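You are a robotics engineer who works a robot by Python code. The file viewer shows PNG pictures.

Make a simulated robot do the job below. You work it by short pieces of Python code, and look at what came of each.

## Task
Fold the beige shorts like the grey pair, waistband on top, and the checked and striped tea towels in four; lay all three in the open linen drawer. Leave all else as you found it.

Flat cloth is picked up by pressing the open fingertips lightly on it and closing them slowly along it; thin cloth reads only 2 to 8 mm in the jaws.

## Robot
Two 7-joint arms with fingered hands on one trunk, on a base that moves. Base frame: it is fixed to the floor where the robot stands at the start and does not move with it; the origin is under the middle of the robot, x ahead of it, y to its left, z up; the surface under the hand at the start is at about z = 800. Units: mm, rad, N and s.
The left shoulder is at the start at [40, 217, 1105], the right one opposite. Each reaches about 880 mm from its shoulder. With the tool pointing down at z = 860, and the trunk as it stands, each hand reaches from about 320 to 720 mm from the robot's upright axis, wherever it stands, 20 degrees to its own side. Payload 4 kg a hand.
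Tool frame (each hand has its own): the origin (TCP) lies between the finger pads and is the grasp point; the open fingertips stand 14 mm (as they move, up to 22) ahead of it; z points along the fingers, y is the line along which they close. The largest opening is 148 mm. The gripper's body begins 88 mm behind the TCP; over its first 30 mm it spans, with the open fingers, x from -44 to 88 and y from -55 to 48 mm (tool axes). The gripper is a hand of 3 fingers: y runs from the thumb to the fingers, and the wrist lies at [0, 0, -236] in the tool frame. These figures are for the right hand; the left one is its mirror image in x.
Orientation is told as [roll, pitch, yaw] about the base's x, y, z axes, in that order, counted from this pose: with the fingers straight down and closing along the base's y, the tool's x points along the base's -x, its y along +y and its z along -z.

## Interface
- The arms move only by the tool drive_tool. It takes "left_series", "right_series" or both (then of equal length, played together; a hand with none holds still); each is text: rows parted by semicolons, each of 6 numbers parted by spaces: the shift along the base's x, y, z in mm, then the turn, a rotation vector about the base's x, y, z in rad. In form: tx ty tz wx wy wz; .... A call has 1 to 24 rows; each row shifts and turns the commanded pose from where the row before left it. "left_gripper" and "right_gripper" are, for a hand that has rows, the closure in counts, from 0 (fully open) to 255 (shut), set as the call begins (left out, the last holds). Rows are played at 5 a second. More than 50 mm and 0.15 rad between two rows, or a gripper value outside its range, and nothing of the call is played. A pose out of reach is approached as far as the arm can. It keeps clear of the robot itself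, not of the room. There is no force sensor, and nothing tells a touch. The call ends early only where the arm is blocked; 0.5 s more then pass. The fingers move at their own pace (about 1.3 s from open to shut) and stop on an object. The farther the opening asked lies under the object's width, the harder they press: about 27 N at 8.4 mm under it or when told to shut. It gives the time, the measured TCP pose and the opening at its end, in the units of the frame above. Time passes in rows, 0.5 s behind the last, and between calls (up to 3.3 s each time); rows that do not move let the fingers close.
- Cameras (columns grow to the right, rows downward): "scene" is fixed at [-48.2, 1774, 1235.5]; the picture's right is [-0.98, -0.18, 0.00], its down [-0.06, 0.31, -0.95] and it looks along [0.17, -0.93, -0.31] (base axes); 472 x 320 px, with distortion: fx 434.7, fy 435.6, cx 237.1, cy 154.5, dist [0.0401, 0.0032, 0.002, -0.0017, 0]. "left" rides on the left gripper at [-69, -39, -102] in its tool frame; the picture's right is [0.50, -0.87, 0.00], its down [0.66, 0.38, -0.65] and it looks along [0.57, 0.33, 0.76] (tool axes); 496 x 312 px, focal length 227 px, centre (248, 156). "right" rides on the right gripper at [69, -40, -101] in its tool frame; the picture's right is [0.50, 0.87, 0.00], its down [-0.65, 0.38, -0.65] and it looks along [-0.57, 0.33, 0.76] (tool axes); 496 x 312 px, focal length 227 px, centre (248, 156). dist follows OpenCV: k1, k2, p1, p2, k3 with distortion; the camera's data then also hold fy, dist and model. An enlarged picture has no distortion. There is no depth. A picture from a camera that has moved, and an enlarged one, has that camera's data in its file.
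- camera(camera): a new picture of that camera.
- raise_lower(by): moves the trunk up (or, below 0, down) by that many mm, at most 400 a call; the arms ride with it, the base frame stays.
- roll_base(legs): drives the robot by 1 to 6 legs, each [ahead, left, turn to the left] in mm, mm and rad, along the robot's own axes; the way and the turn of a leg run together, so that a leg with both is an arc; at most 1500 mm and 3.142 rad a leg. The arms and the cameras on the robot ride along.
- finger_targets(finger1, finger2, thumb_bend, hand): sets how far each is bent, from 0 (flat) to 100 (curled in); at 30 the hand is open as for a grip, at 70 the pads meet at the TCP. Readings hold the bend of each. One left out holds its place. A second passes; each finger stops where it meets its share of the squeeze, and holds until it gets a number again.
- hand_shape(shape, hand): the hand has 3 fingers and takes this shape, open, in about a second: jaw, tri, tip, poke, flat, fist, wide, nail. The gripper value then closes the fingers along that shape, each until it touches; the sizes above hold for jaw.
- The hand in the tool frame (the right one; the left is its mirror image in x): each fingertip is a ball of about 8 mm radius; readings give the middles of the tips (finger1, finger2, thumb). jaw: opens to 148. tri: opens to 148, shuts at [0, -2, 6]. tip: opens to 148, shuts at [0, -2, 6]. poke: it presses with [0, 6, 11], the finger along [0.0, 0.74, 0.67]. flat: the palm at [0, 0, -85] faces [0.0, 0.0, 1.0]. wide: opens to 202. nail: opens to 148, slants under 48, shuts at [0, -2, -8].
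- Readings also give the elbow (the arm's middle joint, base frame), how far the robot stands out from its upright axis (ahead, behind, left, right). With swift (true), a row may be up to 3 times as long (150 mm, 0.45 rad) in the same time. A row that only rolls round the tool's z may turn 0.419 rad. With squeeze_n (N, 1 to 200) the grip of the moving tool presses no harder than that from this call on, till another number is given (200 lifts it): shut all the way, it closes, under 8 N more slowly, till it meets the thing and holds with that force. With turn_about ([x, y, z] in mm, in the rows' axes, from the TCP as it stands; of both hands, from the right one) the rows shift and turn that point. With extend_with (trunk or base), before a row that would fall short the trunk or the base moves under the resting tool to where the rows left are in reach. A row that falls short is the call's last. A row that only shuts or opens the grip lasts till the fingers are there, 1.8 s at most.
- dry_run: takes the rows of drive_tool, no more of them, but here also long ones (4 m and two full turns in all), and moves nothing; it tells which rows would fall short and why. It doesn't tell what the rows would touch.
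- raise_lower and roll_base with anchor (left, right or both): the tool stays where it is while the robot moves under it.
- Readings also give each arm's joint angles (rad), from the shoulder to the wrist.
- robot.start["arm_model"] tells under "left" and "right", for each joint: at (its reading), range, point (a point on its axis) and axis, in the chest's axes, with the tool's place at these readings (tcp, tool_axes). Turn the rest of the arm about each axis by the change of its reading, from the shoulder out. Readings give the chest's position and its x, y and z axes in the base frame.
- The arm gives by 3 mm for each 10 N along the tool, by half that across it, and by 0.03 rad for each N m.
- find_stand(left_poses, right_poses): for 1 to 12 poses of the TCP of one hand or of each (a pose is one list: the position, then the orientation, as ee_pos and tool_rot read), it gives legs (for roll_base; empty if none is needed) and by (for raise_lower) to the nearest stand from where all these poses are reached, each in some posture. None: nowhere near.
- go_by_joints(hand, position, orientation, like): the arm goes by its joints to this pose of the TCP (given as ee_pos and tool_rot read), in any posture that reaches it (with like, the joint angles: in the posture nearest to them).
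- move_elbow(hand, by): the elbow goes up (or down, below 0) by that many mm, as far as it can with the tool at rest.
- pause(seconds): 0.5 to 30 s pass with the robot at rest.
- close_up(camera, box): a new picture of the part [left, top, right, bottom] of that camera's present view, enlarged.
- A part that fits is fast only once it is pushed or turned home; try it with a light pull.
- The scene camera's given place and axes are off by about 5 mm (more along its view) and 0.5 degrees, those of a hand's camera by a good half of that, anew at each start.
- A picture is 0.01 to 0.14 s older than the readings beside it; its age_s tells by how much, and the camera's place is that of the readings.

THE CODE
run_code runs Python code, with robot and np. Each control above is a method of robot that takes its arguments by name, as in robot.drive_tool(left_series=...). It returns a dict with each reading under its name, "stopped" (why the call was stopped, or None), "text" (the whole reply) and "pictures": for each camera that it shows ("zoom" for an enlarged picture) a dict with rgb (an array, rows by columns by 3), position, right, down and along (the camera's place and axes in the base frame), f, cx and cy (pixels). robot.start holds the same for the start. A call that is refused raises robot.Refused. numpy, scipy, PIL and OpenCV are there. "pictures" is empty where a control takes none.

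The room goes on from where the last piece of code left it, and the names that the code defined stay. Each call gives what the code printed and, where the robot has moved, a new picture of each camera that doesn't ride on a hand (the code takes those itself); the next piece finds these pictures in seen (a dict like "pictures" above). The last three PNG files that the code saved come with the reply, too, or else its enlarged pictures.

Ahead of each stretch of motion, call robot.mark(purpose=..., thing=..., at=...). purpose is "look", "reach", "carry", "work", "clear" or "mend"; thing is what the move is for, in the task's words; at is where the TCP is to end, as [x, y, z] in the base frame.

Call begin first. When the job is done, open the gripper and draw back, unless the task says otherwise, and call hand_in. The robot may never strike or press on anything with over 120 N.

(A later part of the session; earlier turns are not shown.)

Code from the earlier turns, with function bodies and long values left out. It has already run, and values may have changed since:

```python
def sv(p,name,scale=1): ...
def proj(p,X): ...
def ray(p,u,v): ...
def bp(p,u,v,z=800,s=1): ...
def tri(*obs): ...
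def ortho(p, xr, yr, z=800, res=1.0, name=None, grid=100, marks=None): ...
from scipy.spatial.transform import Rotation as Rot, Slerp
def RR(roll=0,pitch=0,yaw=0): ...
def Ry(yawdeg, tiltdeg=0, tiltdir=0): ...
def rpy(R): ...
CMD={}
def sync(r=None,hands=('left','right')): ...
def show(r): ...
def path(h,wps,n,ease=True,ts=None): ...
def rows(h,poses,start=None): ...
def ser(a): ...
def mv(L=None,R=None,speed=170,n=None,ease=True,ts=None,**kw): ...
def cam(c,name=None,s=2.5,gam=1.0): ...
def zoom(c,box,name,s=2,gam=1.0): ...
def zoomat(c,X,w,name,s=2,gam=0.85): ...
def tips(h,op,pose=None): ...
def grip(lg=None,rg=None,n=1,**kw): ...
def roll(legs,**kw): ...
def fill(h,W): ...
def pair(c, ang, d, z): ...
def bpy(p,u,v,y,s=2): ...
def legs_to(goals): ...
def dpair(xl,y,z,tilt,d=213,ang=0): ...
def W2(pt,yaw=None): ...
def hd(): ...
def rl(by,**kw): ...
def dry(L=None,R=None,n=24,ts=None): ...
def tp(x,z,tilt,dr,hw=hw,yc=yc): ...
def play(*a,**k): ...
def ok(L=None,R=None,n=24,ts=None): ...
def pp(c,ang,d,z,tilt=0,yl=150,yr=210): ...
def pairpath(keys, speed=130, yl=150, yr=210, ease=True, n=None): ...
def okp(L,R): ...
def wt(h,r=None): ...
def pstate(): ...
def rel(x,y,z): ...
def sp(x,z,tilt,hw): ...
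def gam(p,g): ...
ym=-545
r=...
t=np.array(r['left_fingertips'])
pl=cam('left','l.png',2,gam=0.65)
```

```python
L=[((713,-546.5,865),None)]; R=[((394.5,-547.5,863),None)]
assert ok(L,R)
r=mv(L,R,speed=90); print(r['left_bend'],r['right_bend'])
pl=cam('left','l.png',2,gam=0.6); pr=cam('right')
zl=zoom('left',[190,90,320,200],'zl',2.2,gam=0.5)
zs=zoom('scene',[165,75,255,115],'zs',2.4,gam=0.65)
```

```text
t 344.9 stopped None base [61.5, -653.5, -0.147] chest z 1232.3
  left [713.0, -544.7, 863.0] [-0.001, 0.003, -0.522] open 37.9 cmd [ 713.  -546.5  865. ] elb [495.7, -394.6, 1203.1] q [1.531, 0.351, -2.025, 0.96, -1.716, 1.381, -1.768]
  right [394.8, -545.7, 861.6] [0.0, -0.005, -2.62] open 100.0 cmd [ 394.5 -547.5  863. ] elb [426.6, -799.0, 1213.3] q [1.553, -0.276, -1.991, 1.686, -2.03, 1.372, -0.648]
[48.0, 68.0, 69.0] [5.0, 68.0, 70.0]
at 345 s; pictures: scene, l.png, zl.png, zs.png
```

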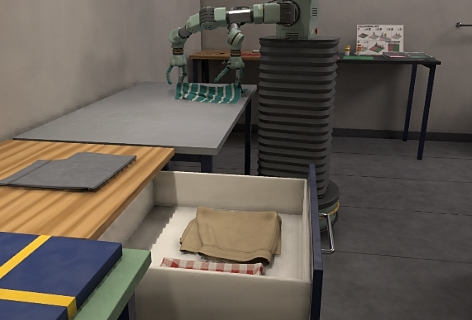

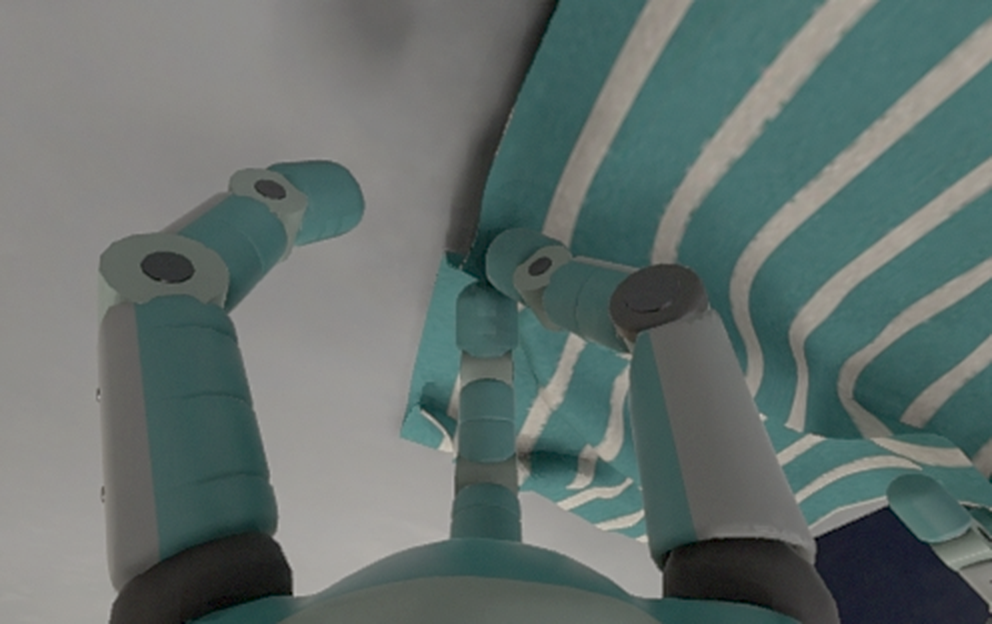

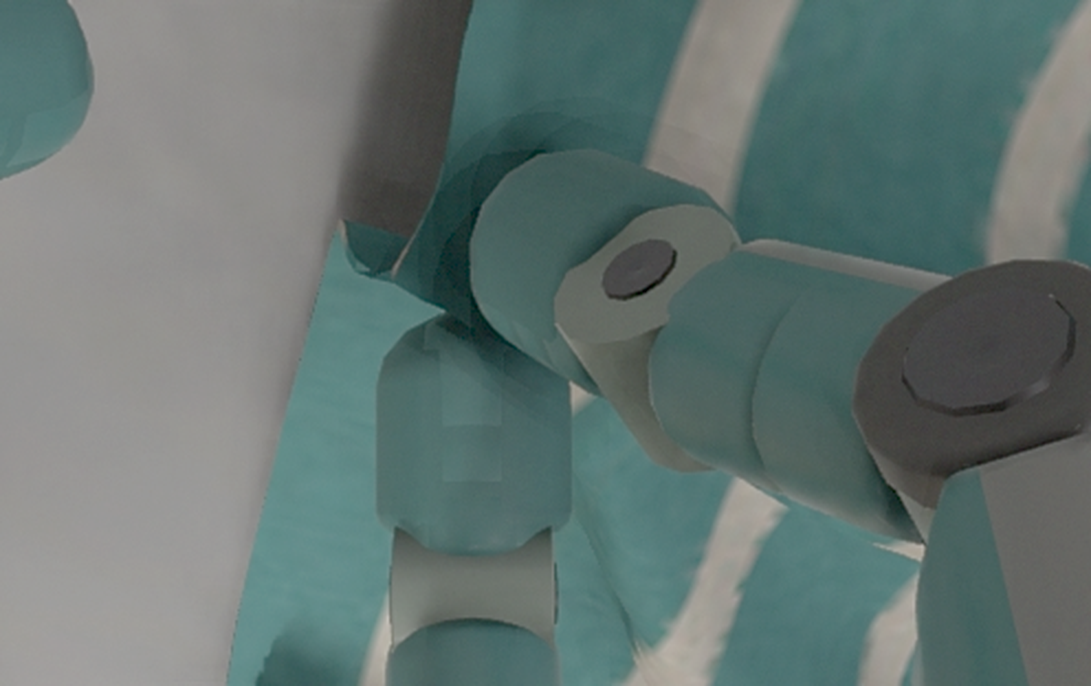

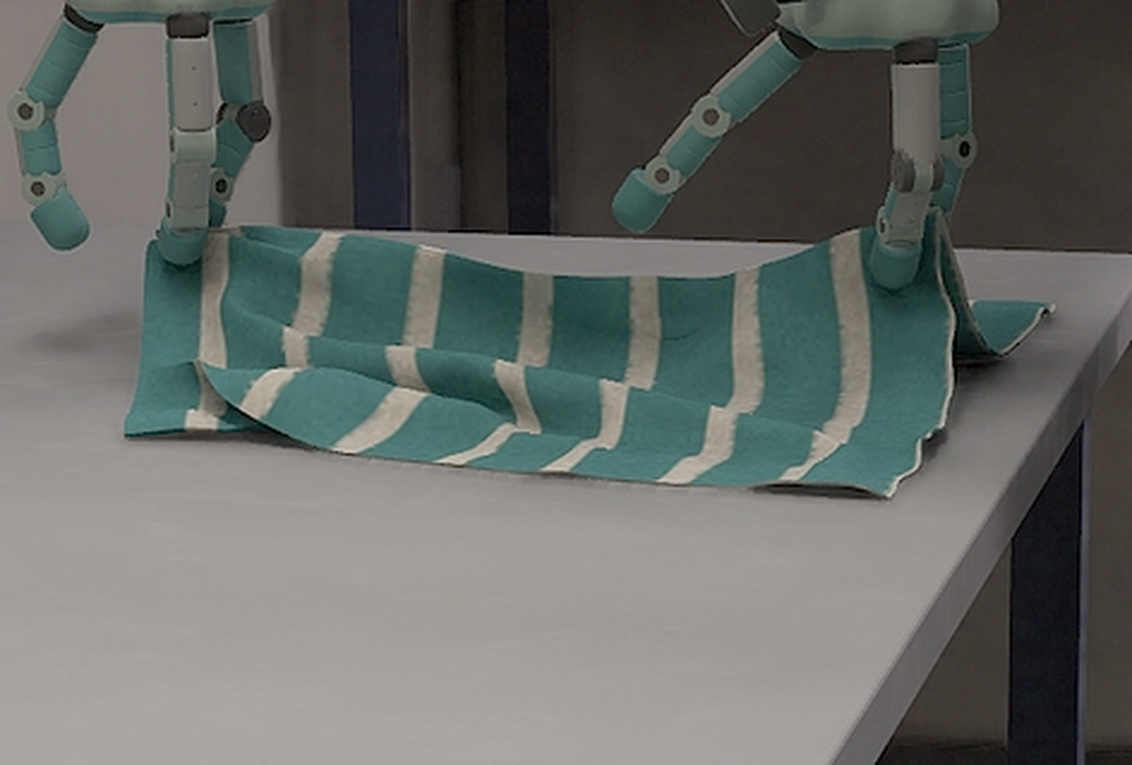

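```python
def nf(xn,y,z,tilt,d=322): return ((xn+d,y,z),Ry(-30,tilt,90)),((xn,y,z),Ry(210,tilt,90))
for xn,y0 in ((385,-400),(380,-430),(375,-450)):
    KS=[(xn+8,-530,960,0),(xn+8,y0-15,1085,8),(xn+5,y0,1075,12),(xn,y0-30,1035,12),(xn,y0-90,985,12),(xn,y0-200,890,10),(xn,y0-290,826,5)]
    F=[nf(*k) for k in KS]; print(xn,y0,ok([f[0] for f in F],[f[1] for f in F]))
```

```text
left hand would fall short: row 24 (row 24: the arm is stretched; short by 19.0 mm and 0.017 rad; the last pose is in reach with the trunk moved by -100.0 mm; with extend_with the robot looks for a place from which the rows are in
right hand would fall short: row 9, 10 (row 9: joint 2 at its end (1 is at the shoulder); short by 17.0 mm and 0.017 rad; another posture of the arm reaches the last pose; with extend_with the robot looks for a place from which th
385 -400 False
left hand would fall short: row 23, 24 (row 23: the arm is stretched; short by 13.0 mm and 0.017 rad; the last pose is in reach with the trunk moved by -150.0 mm; with extend_with the robot looks for a place from which the rows ar
380 -430 False
left hand would fall short: row 23, 24 (row 23: the arm is stretched; short by 24.0 mm and 0.017 rad; the last pose is in reach with the trunk moved by -200.0 mm; with extend_with the robot looks for a place from which the rows ar
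375 -450 False
at 345 s; pictures: scene
```

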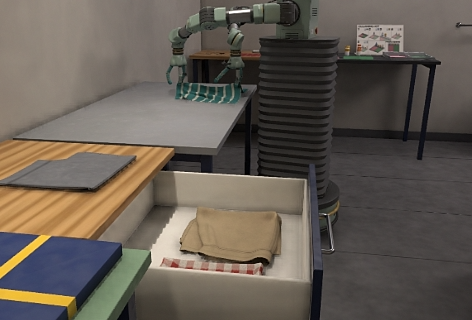

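```python
def nf(xn,y,z,tilt,out=0,d=322):
    Ro=Rot.from_rotvec([0,-np.radians(out),0]).as_matrix()
    return ((xn+d,y,z),Ro@Ry(-30,tilt,90)),((xn,y,z),Ry(210,tilt,90))
xn,y0=380,-432
KS=[(390,-535,960,0,0),(387,y0-15,1090,8,0),(384,y0,1090,12,0)]
KS2=[(382,y0-15,1052,12,0),(xn,y0-50,1020,12,0),(xn,y0-110,972,12,3),(xn,y0-205,892,10,8),(xn,y0-285,826,5,12)]
F=[nf(*k) for k in KS+KS2]; g=ok([f[0] for f in F],[f[1] for f in F]); print(g)
if g:
    robot.mark(purpose='work',thing='striped tea towel',at=[706,y0,1090])
    F=[nf(*k) for k in KS]
    r=mv([f[0] for f in F],[f[1] for f in F],speed=140); print(r['left_bend'],r['right_bend'])
    pl=cam('left','l.png',2,gam=0.6); pr=cam('right','r.png',2,gam=0.6)
    zs=zoom('scene',[150,30,260,110],'zs',2.4,gam=0.65)
```

```text
True
t 348.9 stopped None base [61.5, -653.4, -0.147] chest z 1231.3
  left [703.8, -431.0, 1088.3] [0.18, 0.108, -0.513] open 37.9 cmd [ 706. -432. 1090.] elb [457.0, -345.6, 1360.2] q [2.018, 0.489, -2.22, 1.141, -1.772, 1.817, -2.023]
  right [384.5, -431.1, 1088.1] [-0.184, 0.105, -2.631] open 100.0 cmd [ 384. -432. 1090.] elb [399.3, -761.3, 1334.8] q [1.895, -0.37, -1.555, 1.543, -1.747, 1.51, -0.771]
[48.0, 68.0, 69.0] [5.0, 68.0, 70.0]
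at 350 s; pictures: scene, l.png, r.png, zs.png
```

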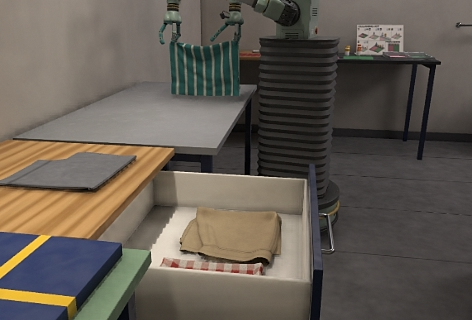

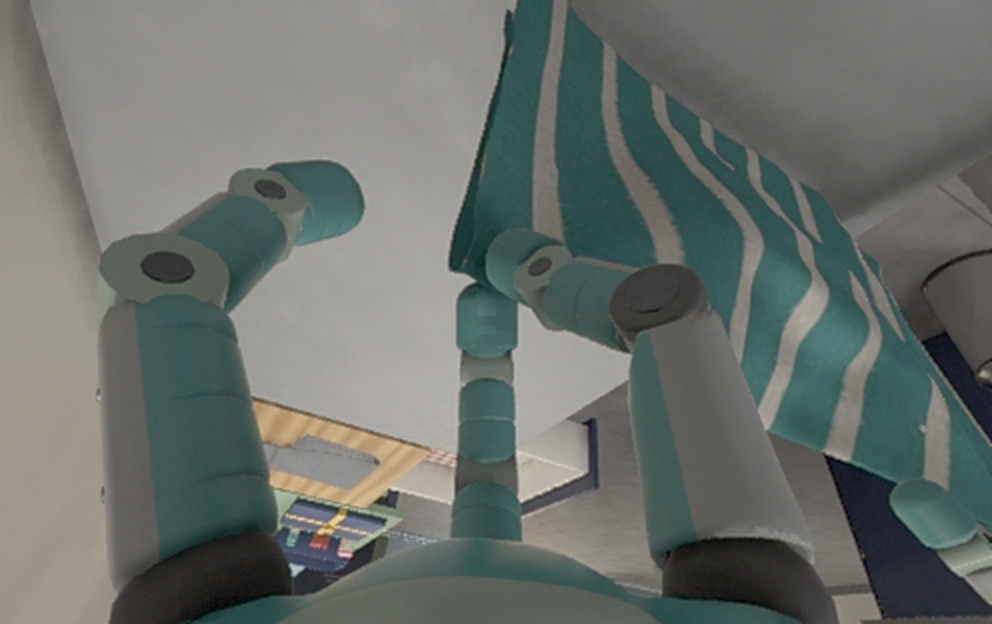

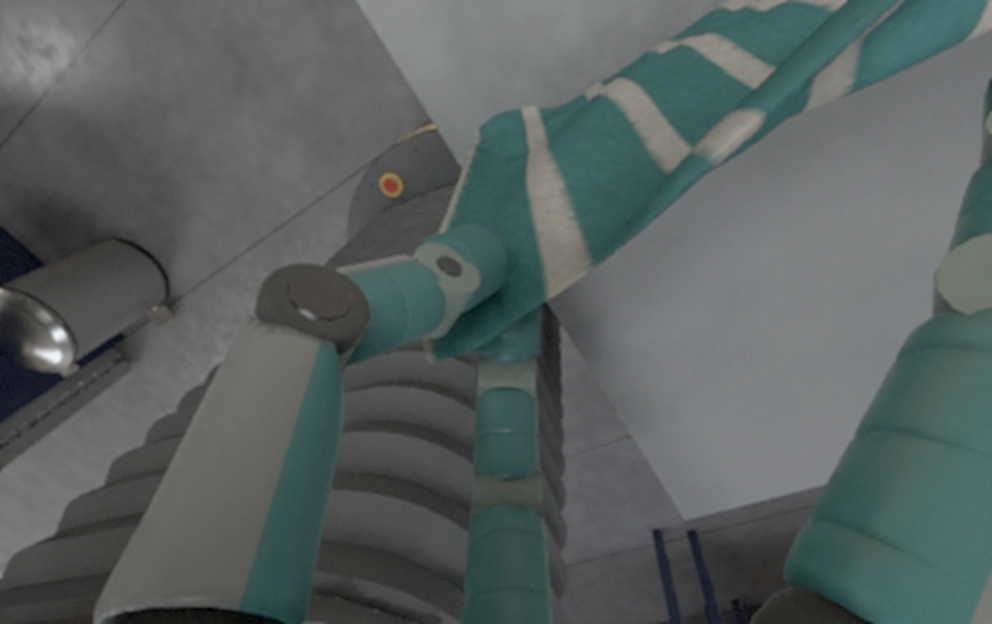

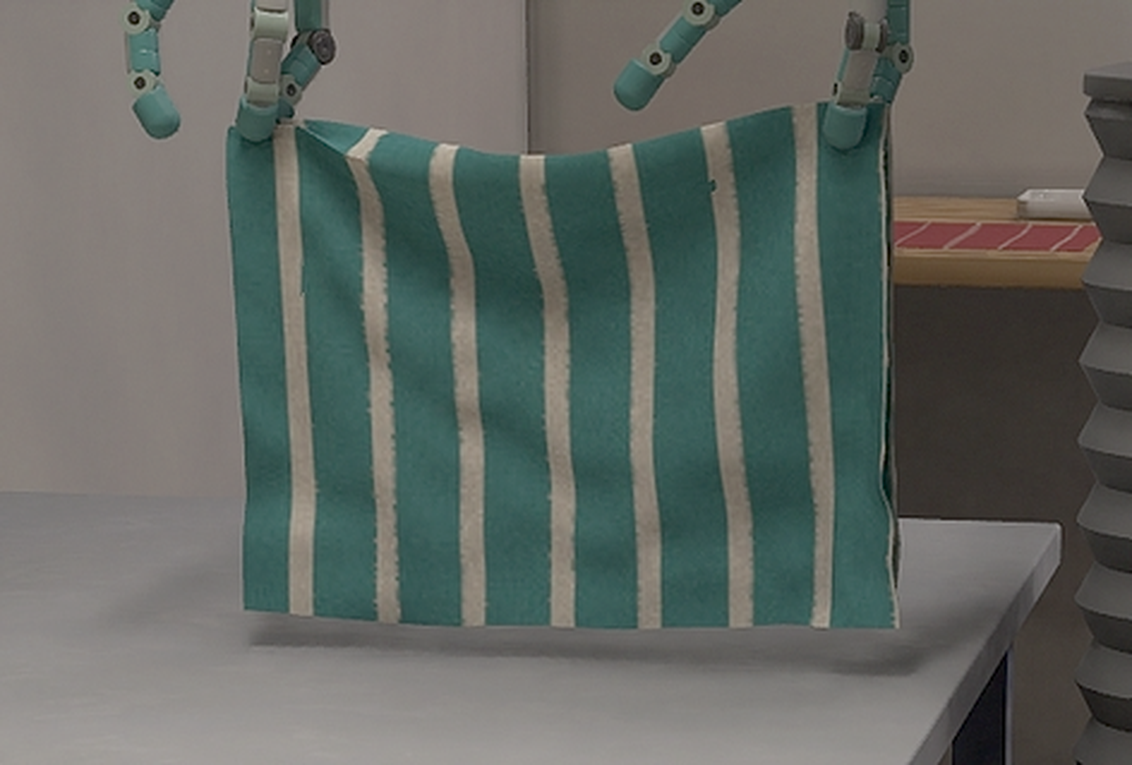

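```python
print('front lower corners',bpy(zs,245,609,-425,2.4),bpy(zs,900,628,-425,2.4),'ridge',bpy(zs,530,155,-432,2.4),bpy(zs,885,103,-435,2.4))
zl=zoom('left',[225,0,345,80],'zl',2.2,gam=0.55)
zs2=zoom('scene',[226,75,250,102],'zs2',2.2,gam=0.55)
zl2=zoom('left',[380,70,496,190],'zl2',2.2,gam=0.55)
```

```text
front lower corners [ 715.01476267 -425.          819.50248474] [ 345.68671748 -425.          821.37593815] ridge [ 547.08092737 -432.         1066.47692631] [ 355.97811873 -435.         1095.24732148]
at 350 s; pictures: zl.png, zs2.png, zl2.png
```

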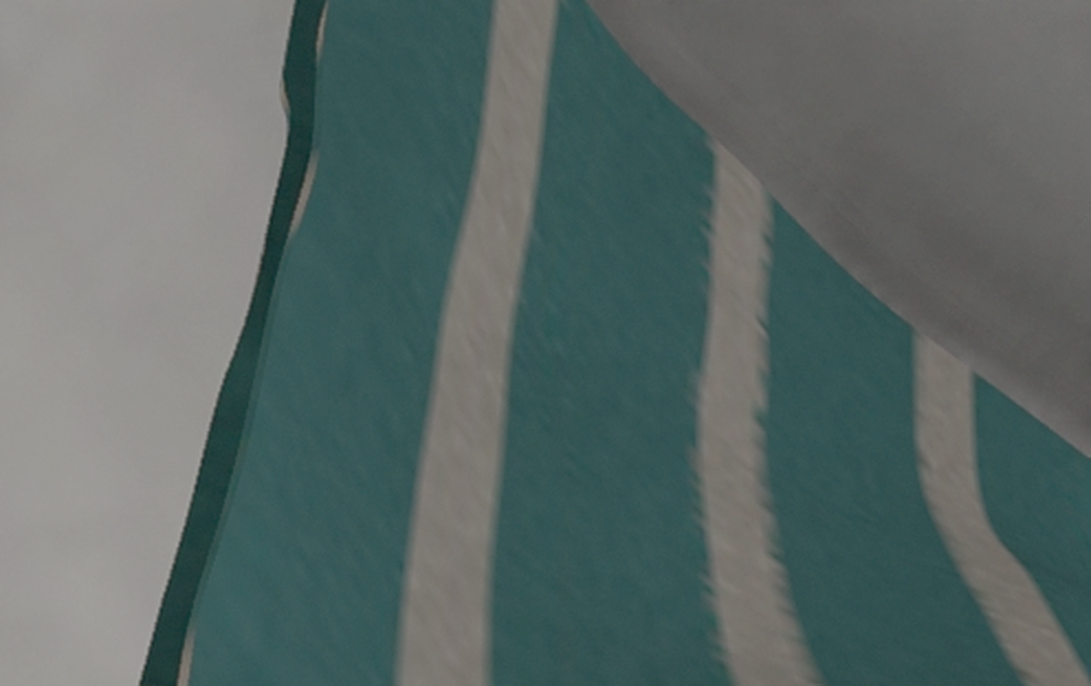

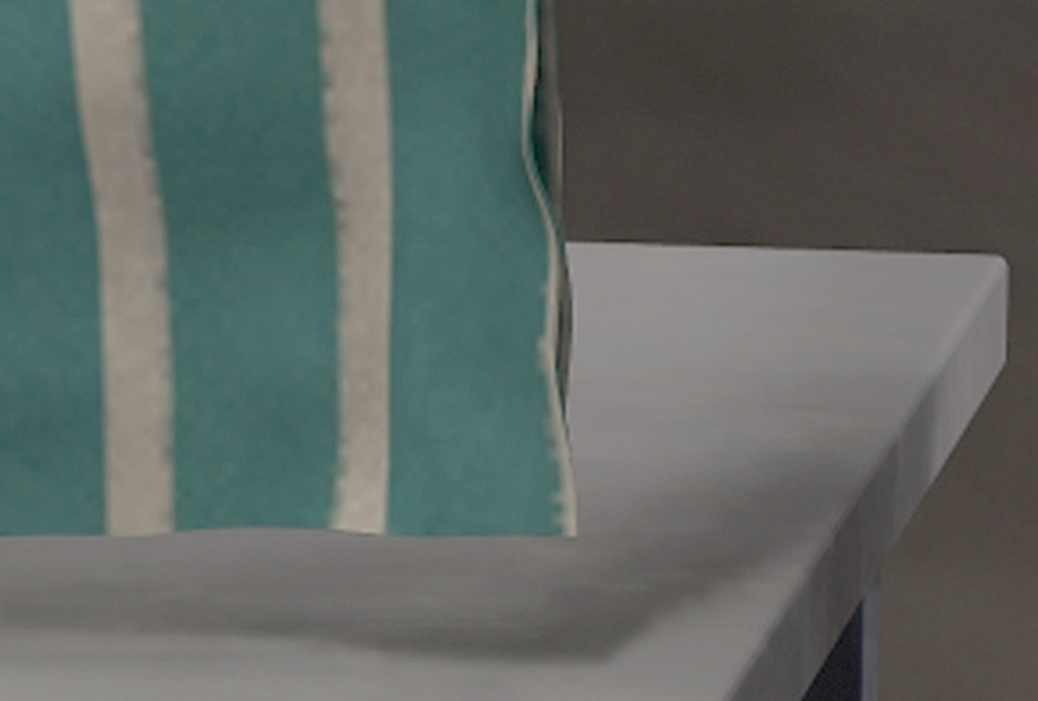

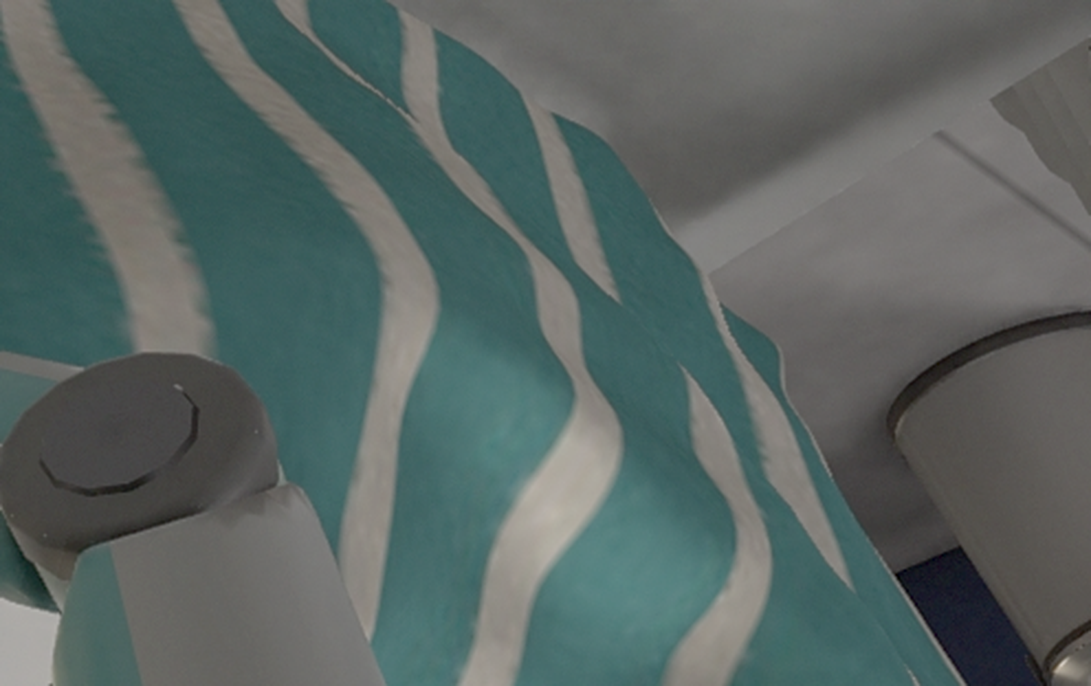

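```python
robot.mark(purpose='work',thing='striped tea towel',at=[705,-718,826])
KS2=[(381,y0-12,1068,12,0,327),(379,y0-55,1035,12,0,327),(378,y0-115,982,12,3,327),(378,y0-208,895,10,8,326),(378,y0-286,826,5,12,326)]
F=[nf(*k) for k in KS2]; assert ok([f[0] for f in F],[f[1] for f in F])
r=mv([f[0] for f in F],[f[1] for f in F],speed=130); print(r['left_bend'],r['right_bend'])
pl=cam('left','l.png',2,gam=0.6); pr=cam('right','r.png',2,gam=0.6)
zs=zoom('scene',[165,75,255,115],'zs',2.4,gam=0.65)
```

```text
t 354.6 stopped None base [61.5, -653.5, -0.147] chest z 1229.8
  left [705.1, -715.8, 825.6] [0.174, -0.135, -0.525] open 38.2 cmd [ 704. -718.  826.] elb [479.1, -544.8, 1163.7] q [1.433, -0.052, -2.053, 0.766, -1.923, 1.299, -1.396]
  right [379.8, -717.9, 827.4] [-0.077, 0.045, -2.624] open 100.0 cmd [ 378. -718.  826.] elb [414.6, -982.5, 1192.4] q [1.511, 0.223, -2.129, 2.119, -2.318, 1.227, -0.564]
[48.0, 68.0, 69.0] [5.0, 68.0, 70.0]
at 355 s; pictures: scene, l.png, r.png, zs.png
```

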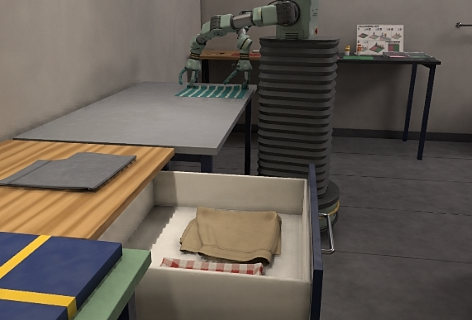

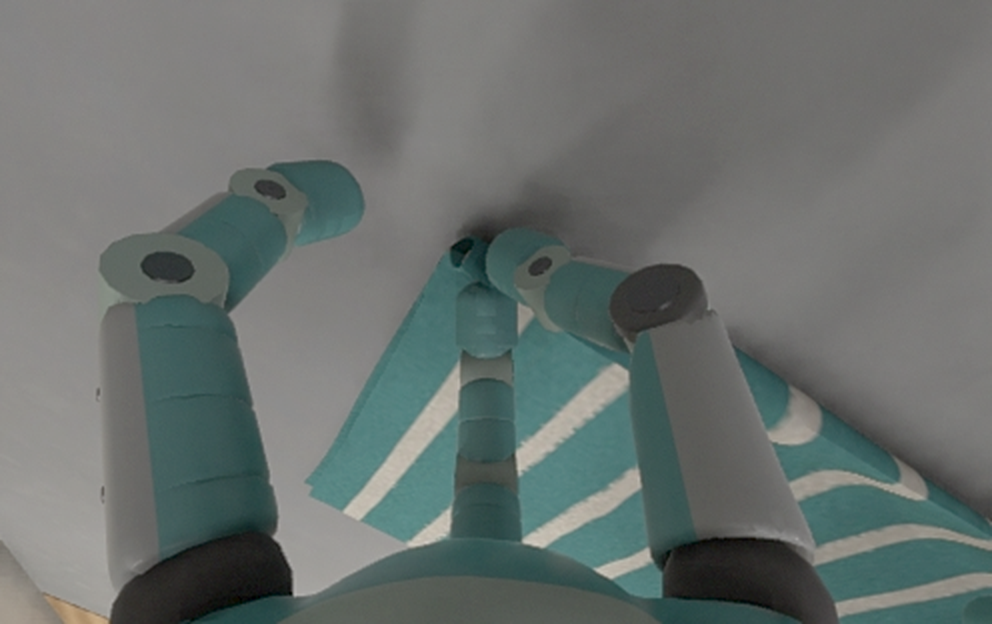

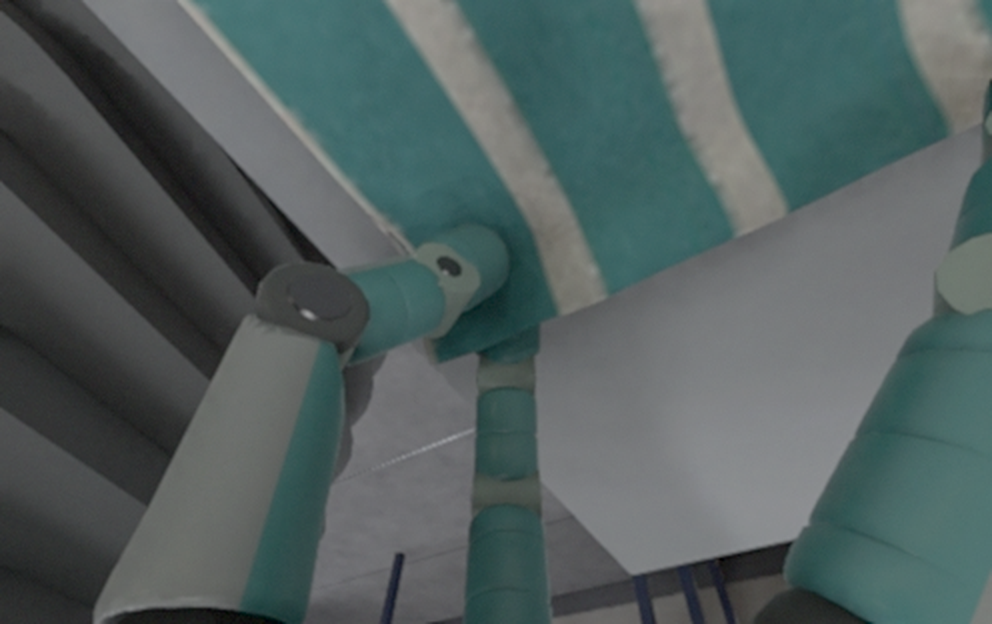

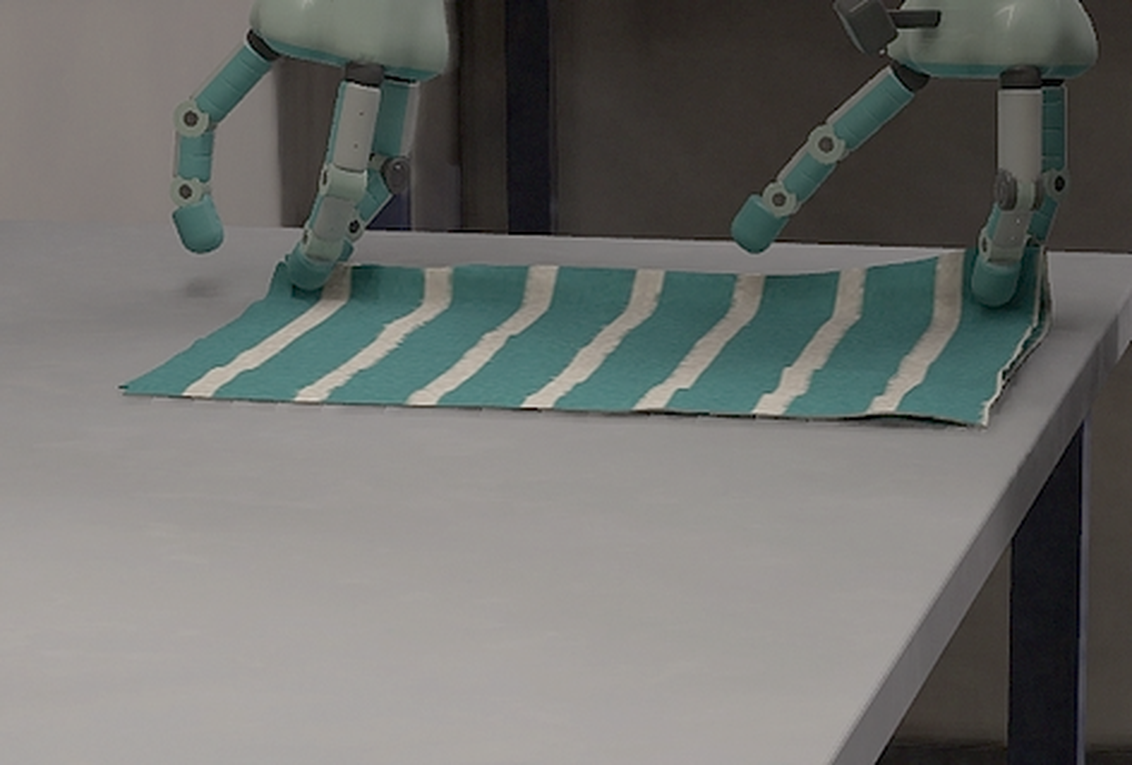

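```python
robot.mark(purpose='clear',thing='striped tea towel',at=[700,-725,880])
L=[((704,-718,828),None),((703,-721,835),None),((695,-725,885),None)]
R=[((378,-718,827),None),((378,-722,834),None),((384,-730,885),None)]
assert ok(L,R)
mv(L,R,n=6,ease=False,ts=[2,3.5,6],lg=130,rg=130)
robot.mark(purpose='reach',thing='striped tea towel',at=[540,-470,930])
L=[((670,-600,925),Ry(10)),((545,-475,935),Ry(60))]
R=[((430,-745,925),Ry(170)),((535,-715,935),Ry(120))]
g=ok(L,R); print(g)
if g:
    mv(L,R,speed=200,lg=105,rg=105)
    pl=cam('left','l.png',2,gam=0.65); pr=cam('right','r.png',2,gam=0.6)
    zs=zoom('scene',[165,75,255,115],'zs',2.4,gam=0.65)
```

```text
t 357.0 stopped None base [61.5, -653.4, -0.147] chest z 1229.8
  left [696.0, -723.7, 884.8] [0.175, -0.137, -0.528] open 72.2 cmd [ 695. -725.  885.] elb [485.3, -530.7, 1215.0] q [1.564, -0.014, -2.046, 0.942, -1.916, 1.377, -1.332]
  right [381.5, -728.6, 886.0] [-0.077, 0.046, -2.621] open 72.9 cmd [ 384. -730.  885.] elb [409.8, -999.8, 1241.9] q [1.639, 0.279, -2.061, 2.217, -2.196, 1.265, -0.606]
True
t 361.3 stopped None base [61.5, -653.4, -0.147] chest z 1230.3
  left [544.2, -474.7, 933.0] [-0.001, 0.002, 1.043] open 86.3 cmd [ 545. -475.  935.] elb [428.3, -230.2, 1249.7] q [1.696, 0.848, -1.946, 1.97, -2.054, 1.52, 0.291]
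  right [536.3, -714.5, 933.2] [0.002, -0.001, 2.095] open 86.9 cmd [ 535. -715.  935.] elb [423.9, -960.7, 1237.2] q [1.609, 0.182, -1.815, 1.609, -2.012, 1.588, 0.276]
at 361 s; pictures: scene, l.png, r.png, zs.png
```

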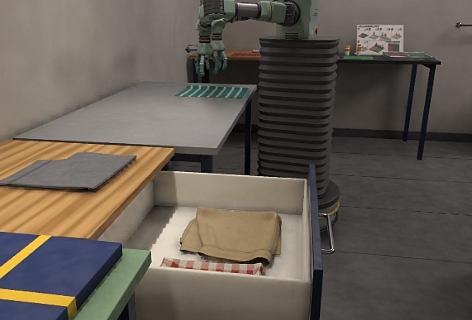

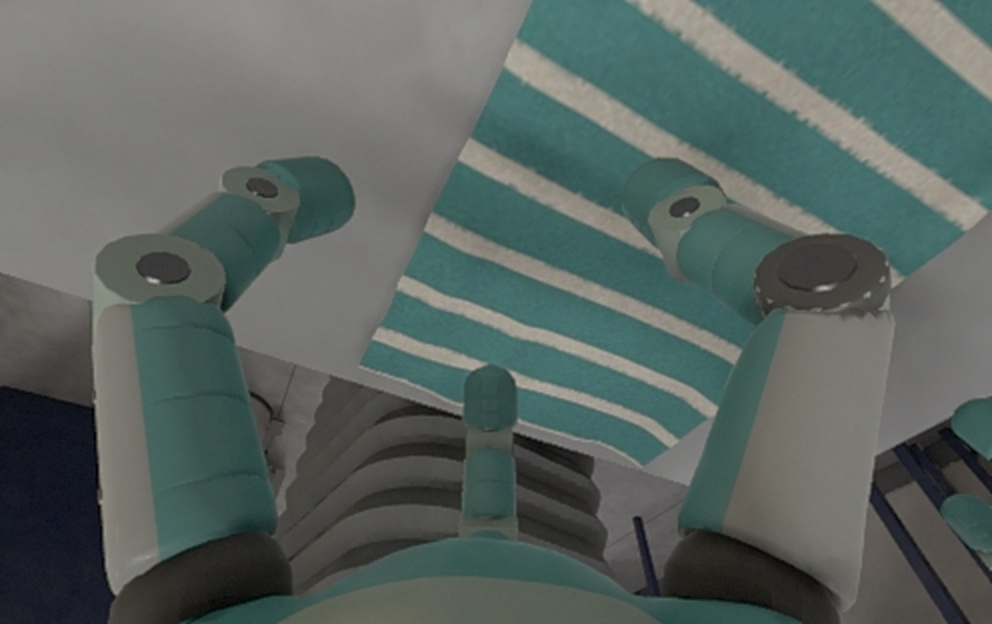

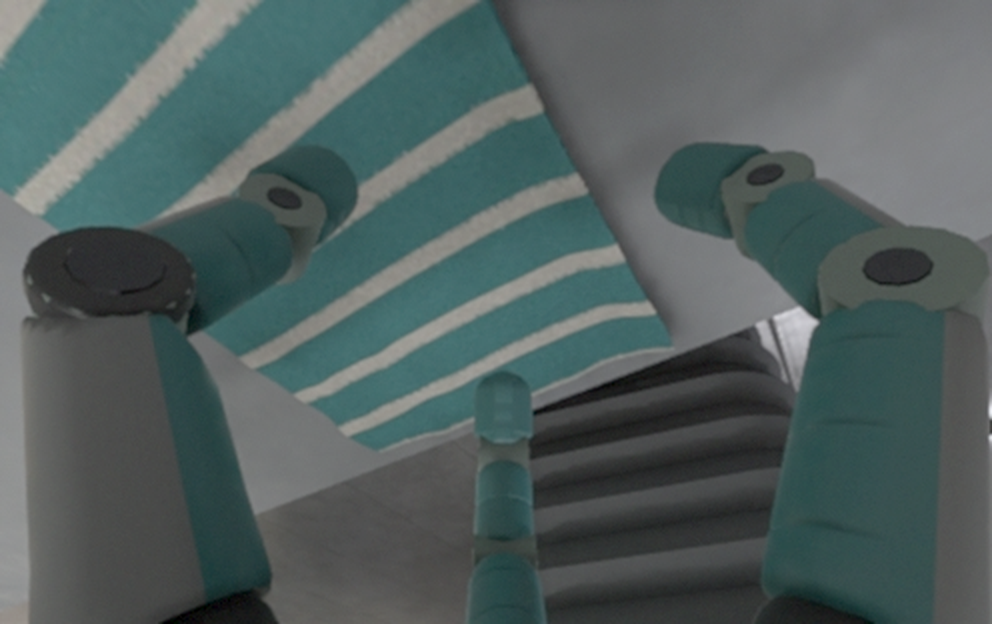

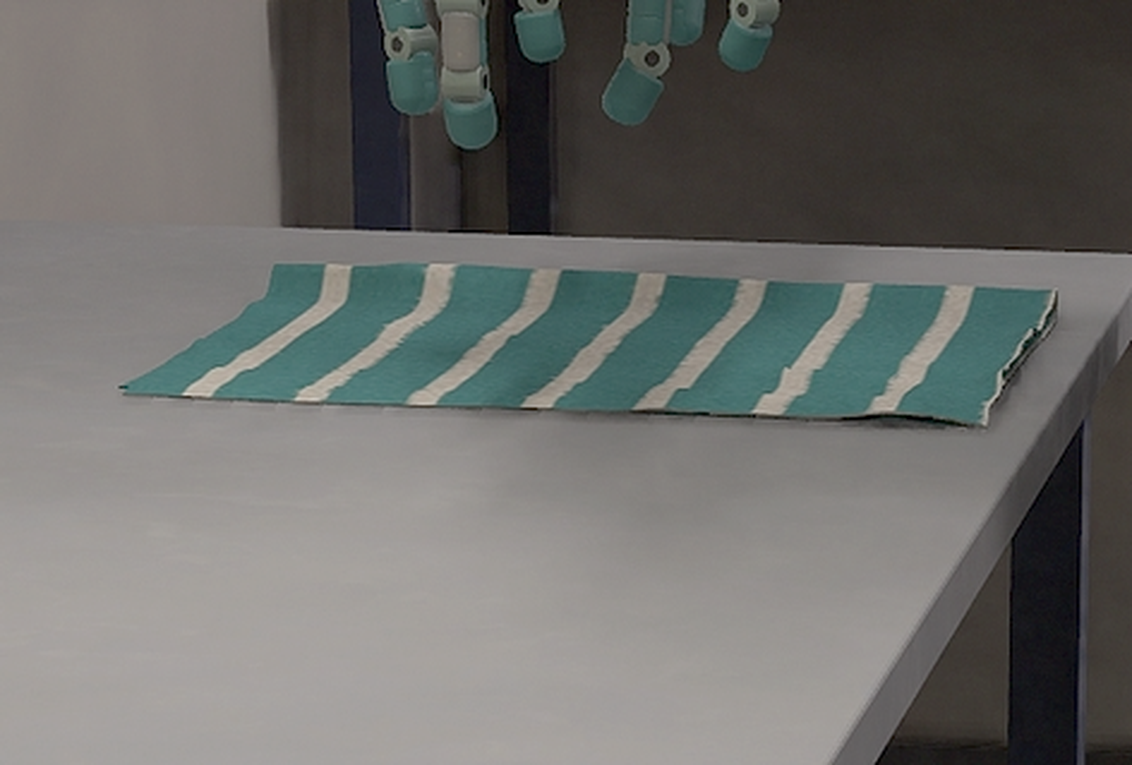

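```python
ortho(gam(pl,.65),(320,740),(-780,-420),803,0.55,'ol.png',50)
ortho(gam(pr,.6),(320,740),(-780,-420),803,0.55,'or.png',50);
```

```text
at 361 s; pictures: ol.png, or.png
```

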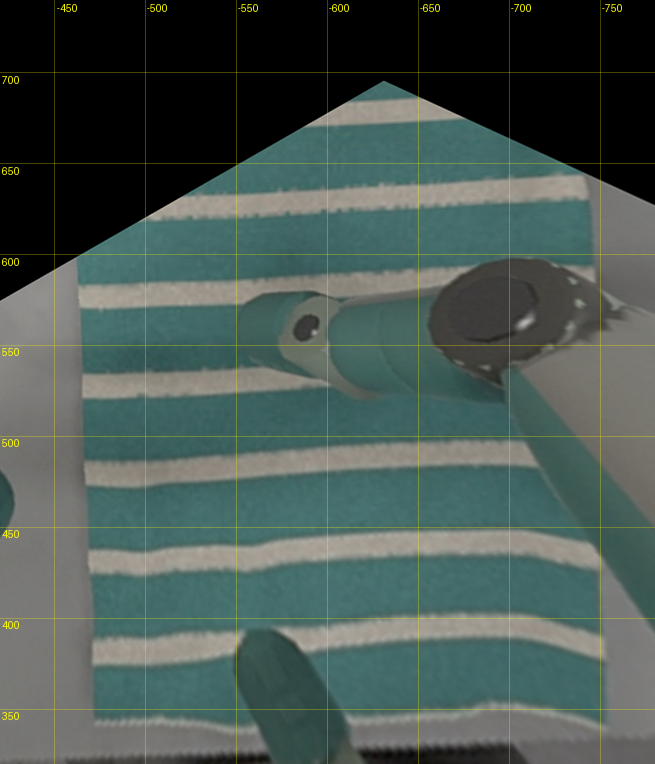

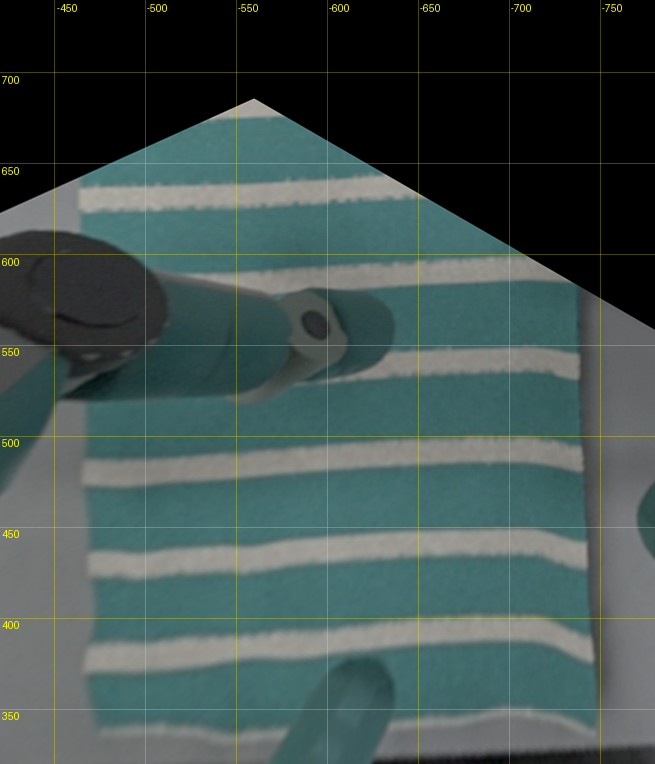

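```python
robot.mark(purpose='reach',thing='striped tea towel',at=[522,-472,815])
L=[((522.5,-472.5,870),Ry(62.9)),((522.5,-472.5,832),None)]
R=[((534,-700,895),Ry(122.9)),((534,-696,870),None)]
assert ok(L,R)
r=mv(L,R,speed=140); b=np.array(r['left_ee_pos'])-CMD['left'][0]; print(b)
r=mv([((522.3-b[0]*.7,-472-b[1]*.7,814.6-min(b[2],0)*.5),None)],None,n=3)
print(np.round(wt('left'),1))
robot.mark(purpose='work',thing='striped tea towel',at=[522,-472,815])
r=robot.finger_targets(hand='left',finger1=42,finger2=71,thumb_bend=71); show(r); print(r['left_bend'],r['left_fingertips'])
if min(r['left_bend'][1:])<66:
    p=CMD['left'][0]; r=mv([((p[0],p[1],820),None)],None,n=2); print(r['left_bend'],r['left_fingertips'])
t=np.array(r['left_fingertips']); print(np.linalg.norm(t[1]-t[2]))
pl=cam('left','l.png',2,gam=0.65); pr=cam('right','r.png',2,gam=0.6)
zs=zoom('scene',[165,75,255,115],'zs',2.4,gam=0.65)
```

```text
t 362.5 stopped None base [61.5, -653.5, -0.147] chest z 1230.3
  left [522.3, -473.3, 827.6] [0.001, 0.002, 1.101] open 86.3 cmd [ 522.5 -472.5  832. ] elb [426.7, -239.3, 1189.8] q [1.452, 0.826, -1.969, 1.936, -2.227, 1.36, 0.48]
  right [533.2, -693.1, 869.1] [0.002, -0.001, 2.15] open 86.9 cmd [ 534. -696.  870.] elb [426.4, -942.6, 1192.4] q [1.492, 0.115, -1.868, 1.531, -2.079, 1.501, 0.276]
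[-0.2 -0.8 -4.4]
t 363.4 stopped None base [61.5, -653.5, -0.147] chest z 1231.5
  left [523.6, -470.6, 816.3] [-0.002, 0.004, 1.1] open 86.3 cmd [ 522.4 -471.4  816.8] elb [428.4, -241.5, 1185.4] q [1.431, 0.815, -1.988, 1.904, -2.225, 1.316, 0.485]
  right [532.8, -695.7, 869.4] [0.0, -0.001, 2.15] open 86.9 cmd [ 534. -696.  870.] elb [427.0, -939.4, 1191.9] q [1.489, 0.115, -1.868, 1.529, -2.08, 1.499, 0.276]
[[ 520.9 -419.4  809.8]
 [ 480.2 -498.4  810.6]
 [ 569.2 -493.9  810.4]]
t 364.7 stopped None base [61.5, -653.5, -0.147] chest z 1232.0
  left [524.5, -474.1, 817.6] [0.0, 0.012, 1.099] open 48.7 cmd [ 522.4 -471.4  816.8] elb [430.4, -239.9, 1179.9] q [1.433, 0.817, -1.983, 1.899, -2.21, 1.314, 0.471]
  right [532.7, -695.6, 869.2] [0.0, -0.001, 2.15] open 86.9 cmd [ 534. -696.  870.] elb [426.6, -938.7, 1196.1] q [1.489, 0.113, -1.868, 1.524, -2.08, 1.499, 0.274]
[42.0, 63.0, 70.0] [[-52.1, 30.2, 5.7], [16.6, 9.4, 8.5], [0.1, -6.8, 5.5]]
t 365.5 stopped None base [61.5, -653.4, -0.147] chest z 1232.3
  left [522.7, -470.6, 817.6] [-0.001, 0.003, 1.1] open 49.3 cmd [ 522.4 -471.4  820. ] elb [430.6, -239.1, 1185.4] q [1.436, 0.819, -1.988, 1.913, -2.227, 1.319, 0.487]
  right [533.1, -695.5, 869.1] [0.002, -0.001, 2.15] open 86.9 cmd [ 534. -696.  870.] elb [427.9, -940.9, 1194.2] q [1.489, 0.115, -1.868, 1.527, -2.08, 1.499, 0.276]
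[42.0, 67.0, 69.0] [[-52.1, 30.2, 5.7], [11.7, 7.2, 7.3], [-0.3, -7.9, 4.6]]
19.47562579225633
at 366 s; pictures: scene, l.png, r.png, zs.png
```

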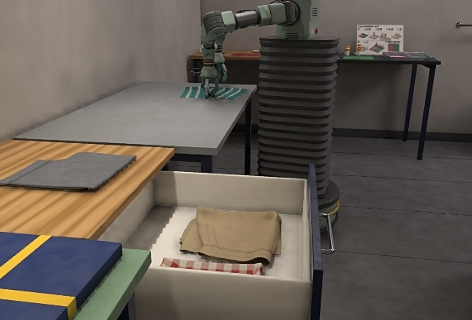

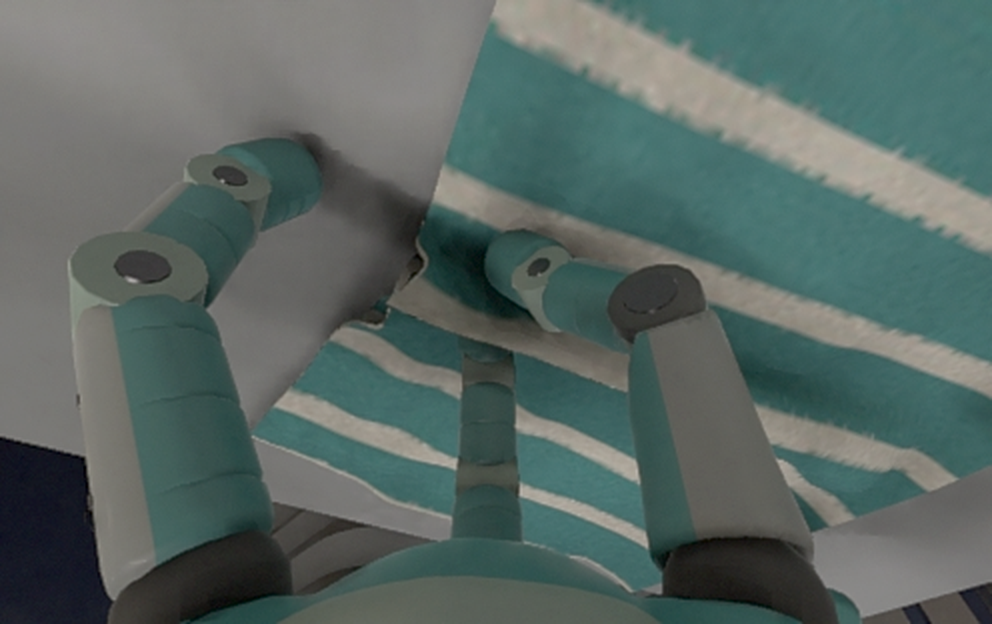

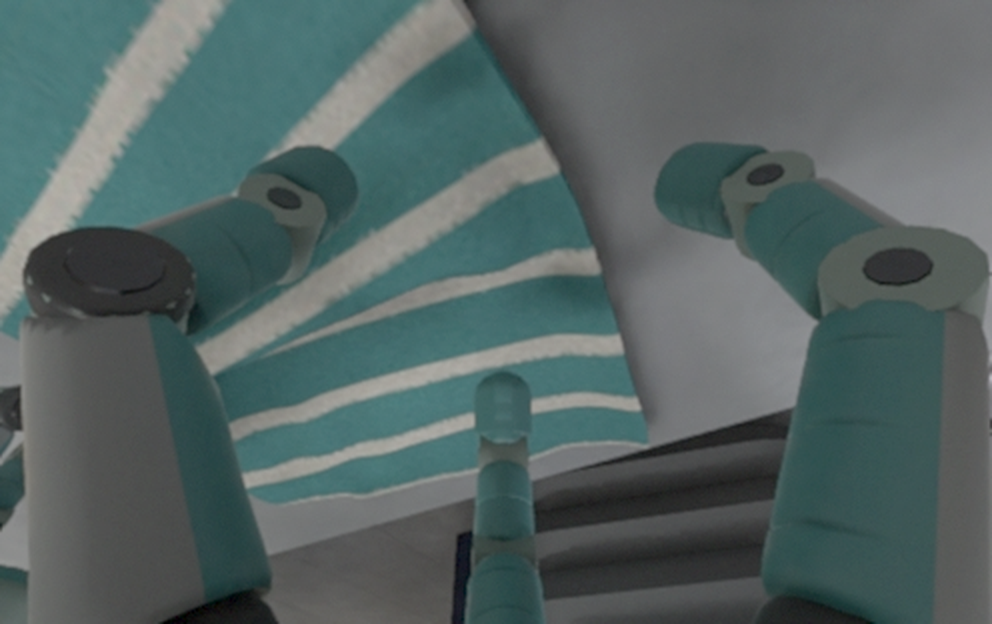

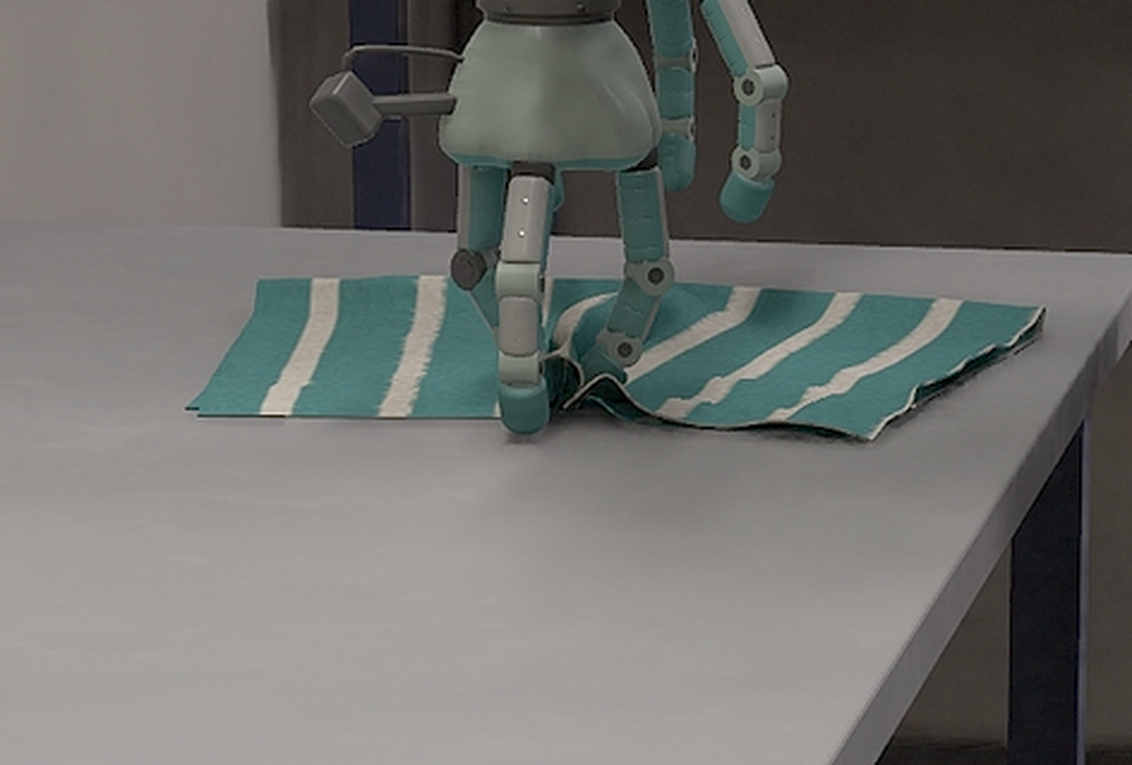

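```python
print(np.round(wt('right'),1))
ortho(gam(pr,.6),(400,660),(-760,-560),804,0.3,'or.png',20,marks=wt('right'))
ortho(gam(pl,.65),(400,660),(-760,-560),804,0.3,'ol.png',20,marks=wt('right'));
```

```text
[[ 535.7 -747.7  862.3]
 [ 485.8 -671.6  863.8]
 [ 575.5 -667.5  863.1]]
at 366 s; pictures: or.png, ol.png
```

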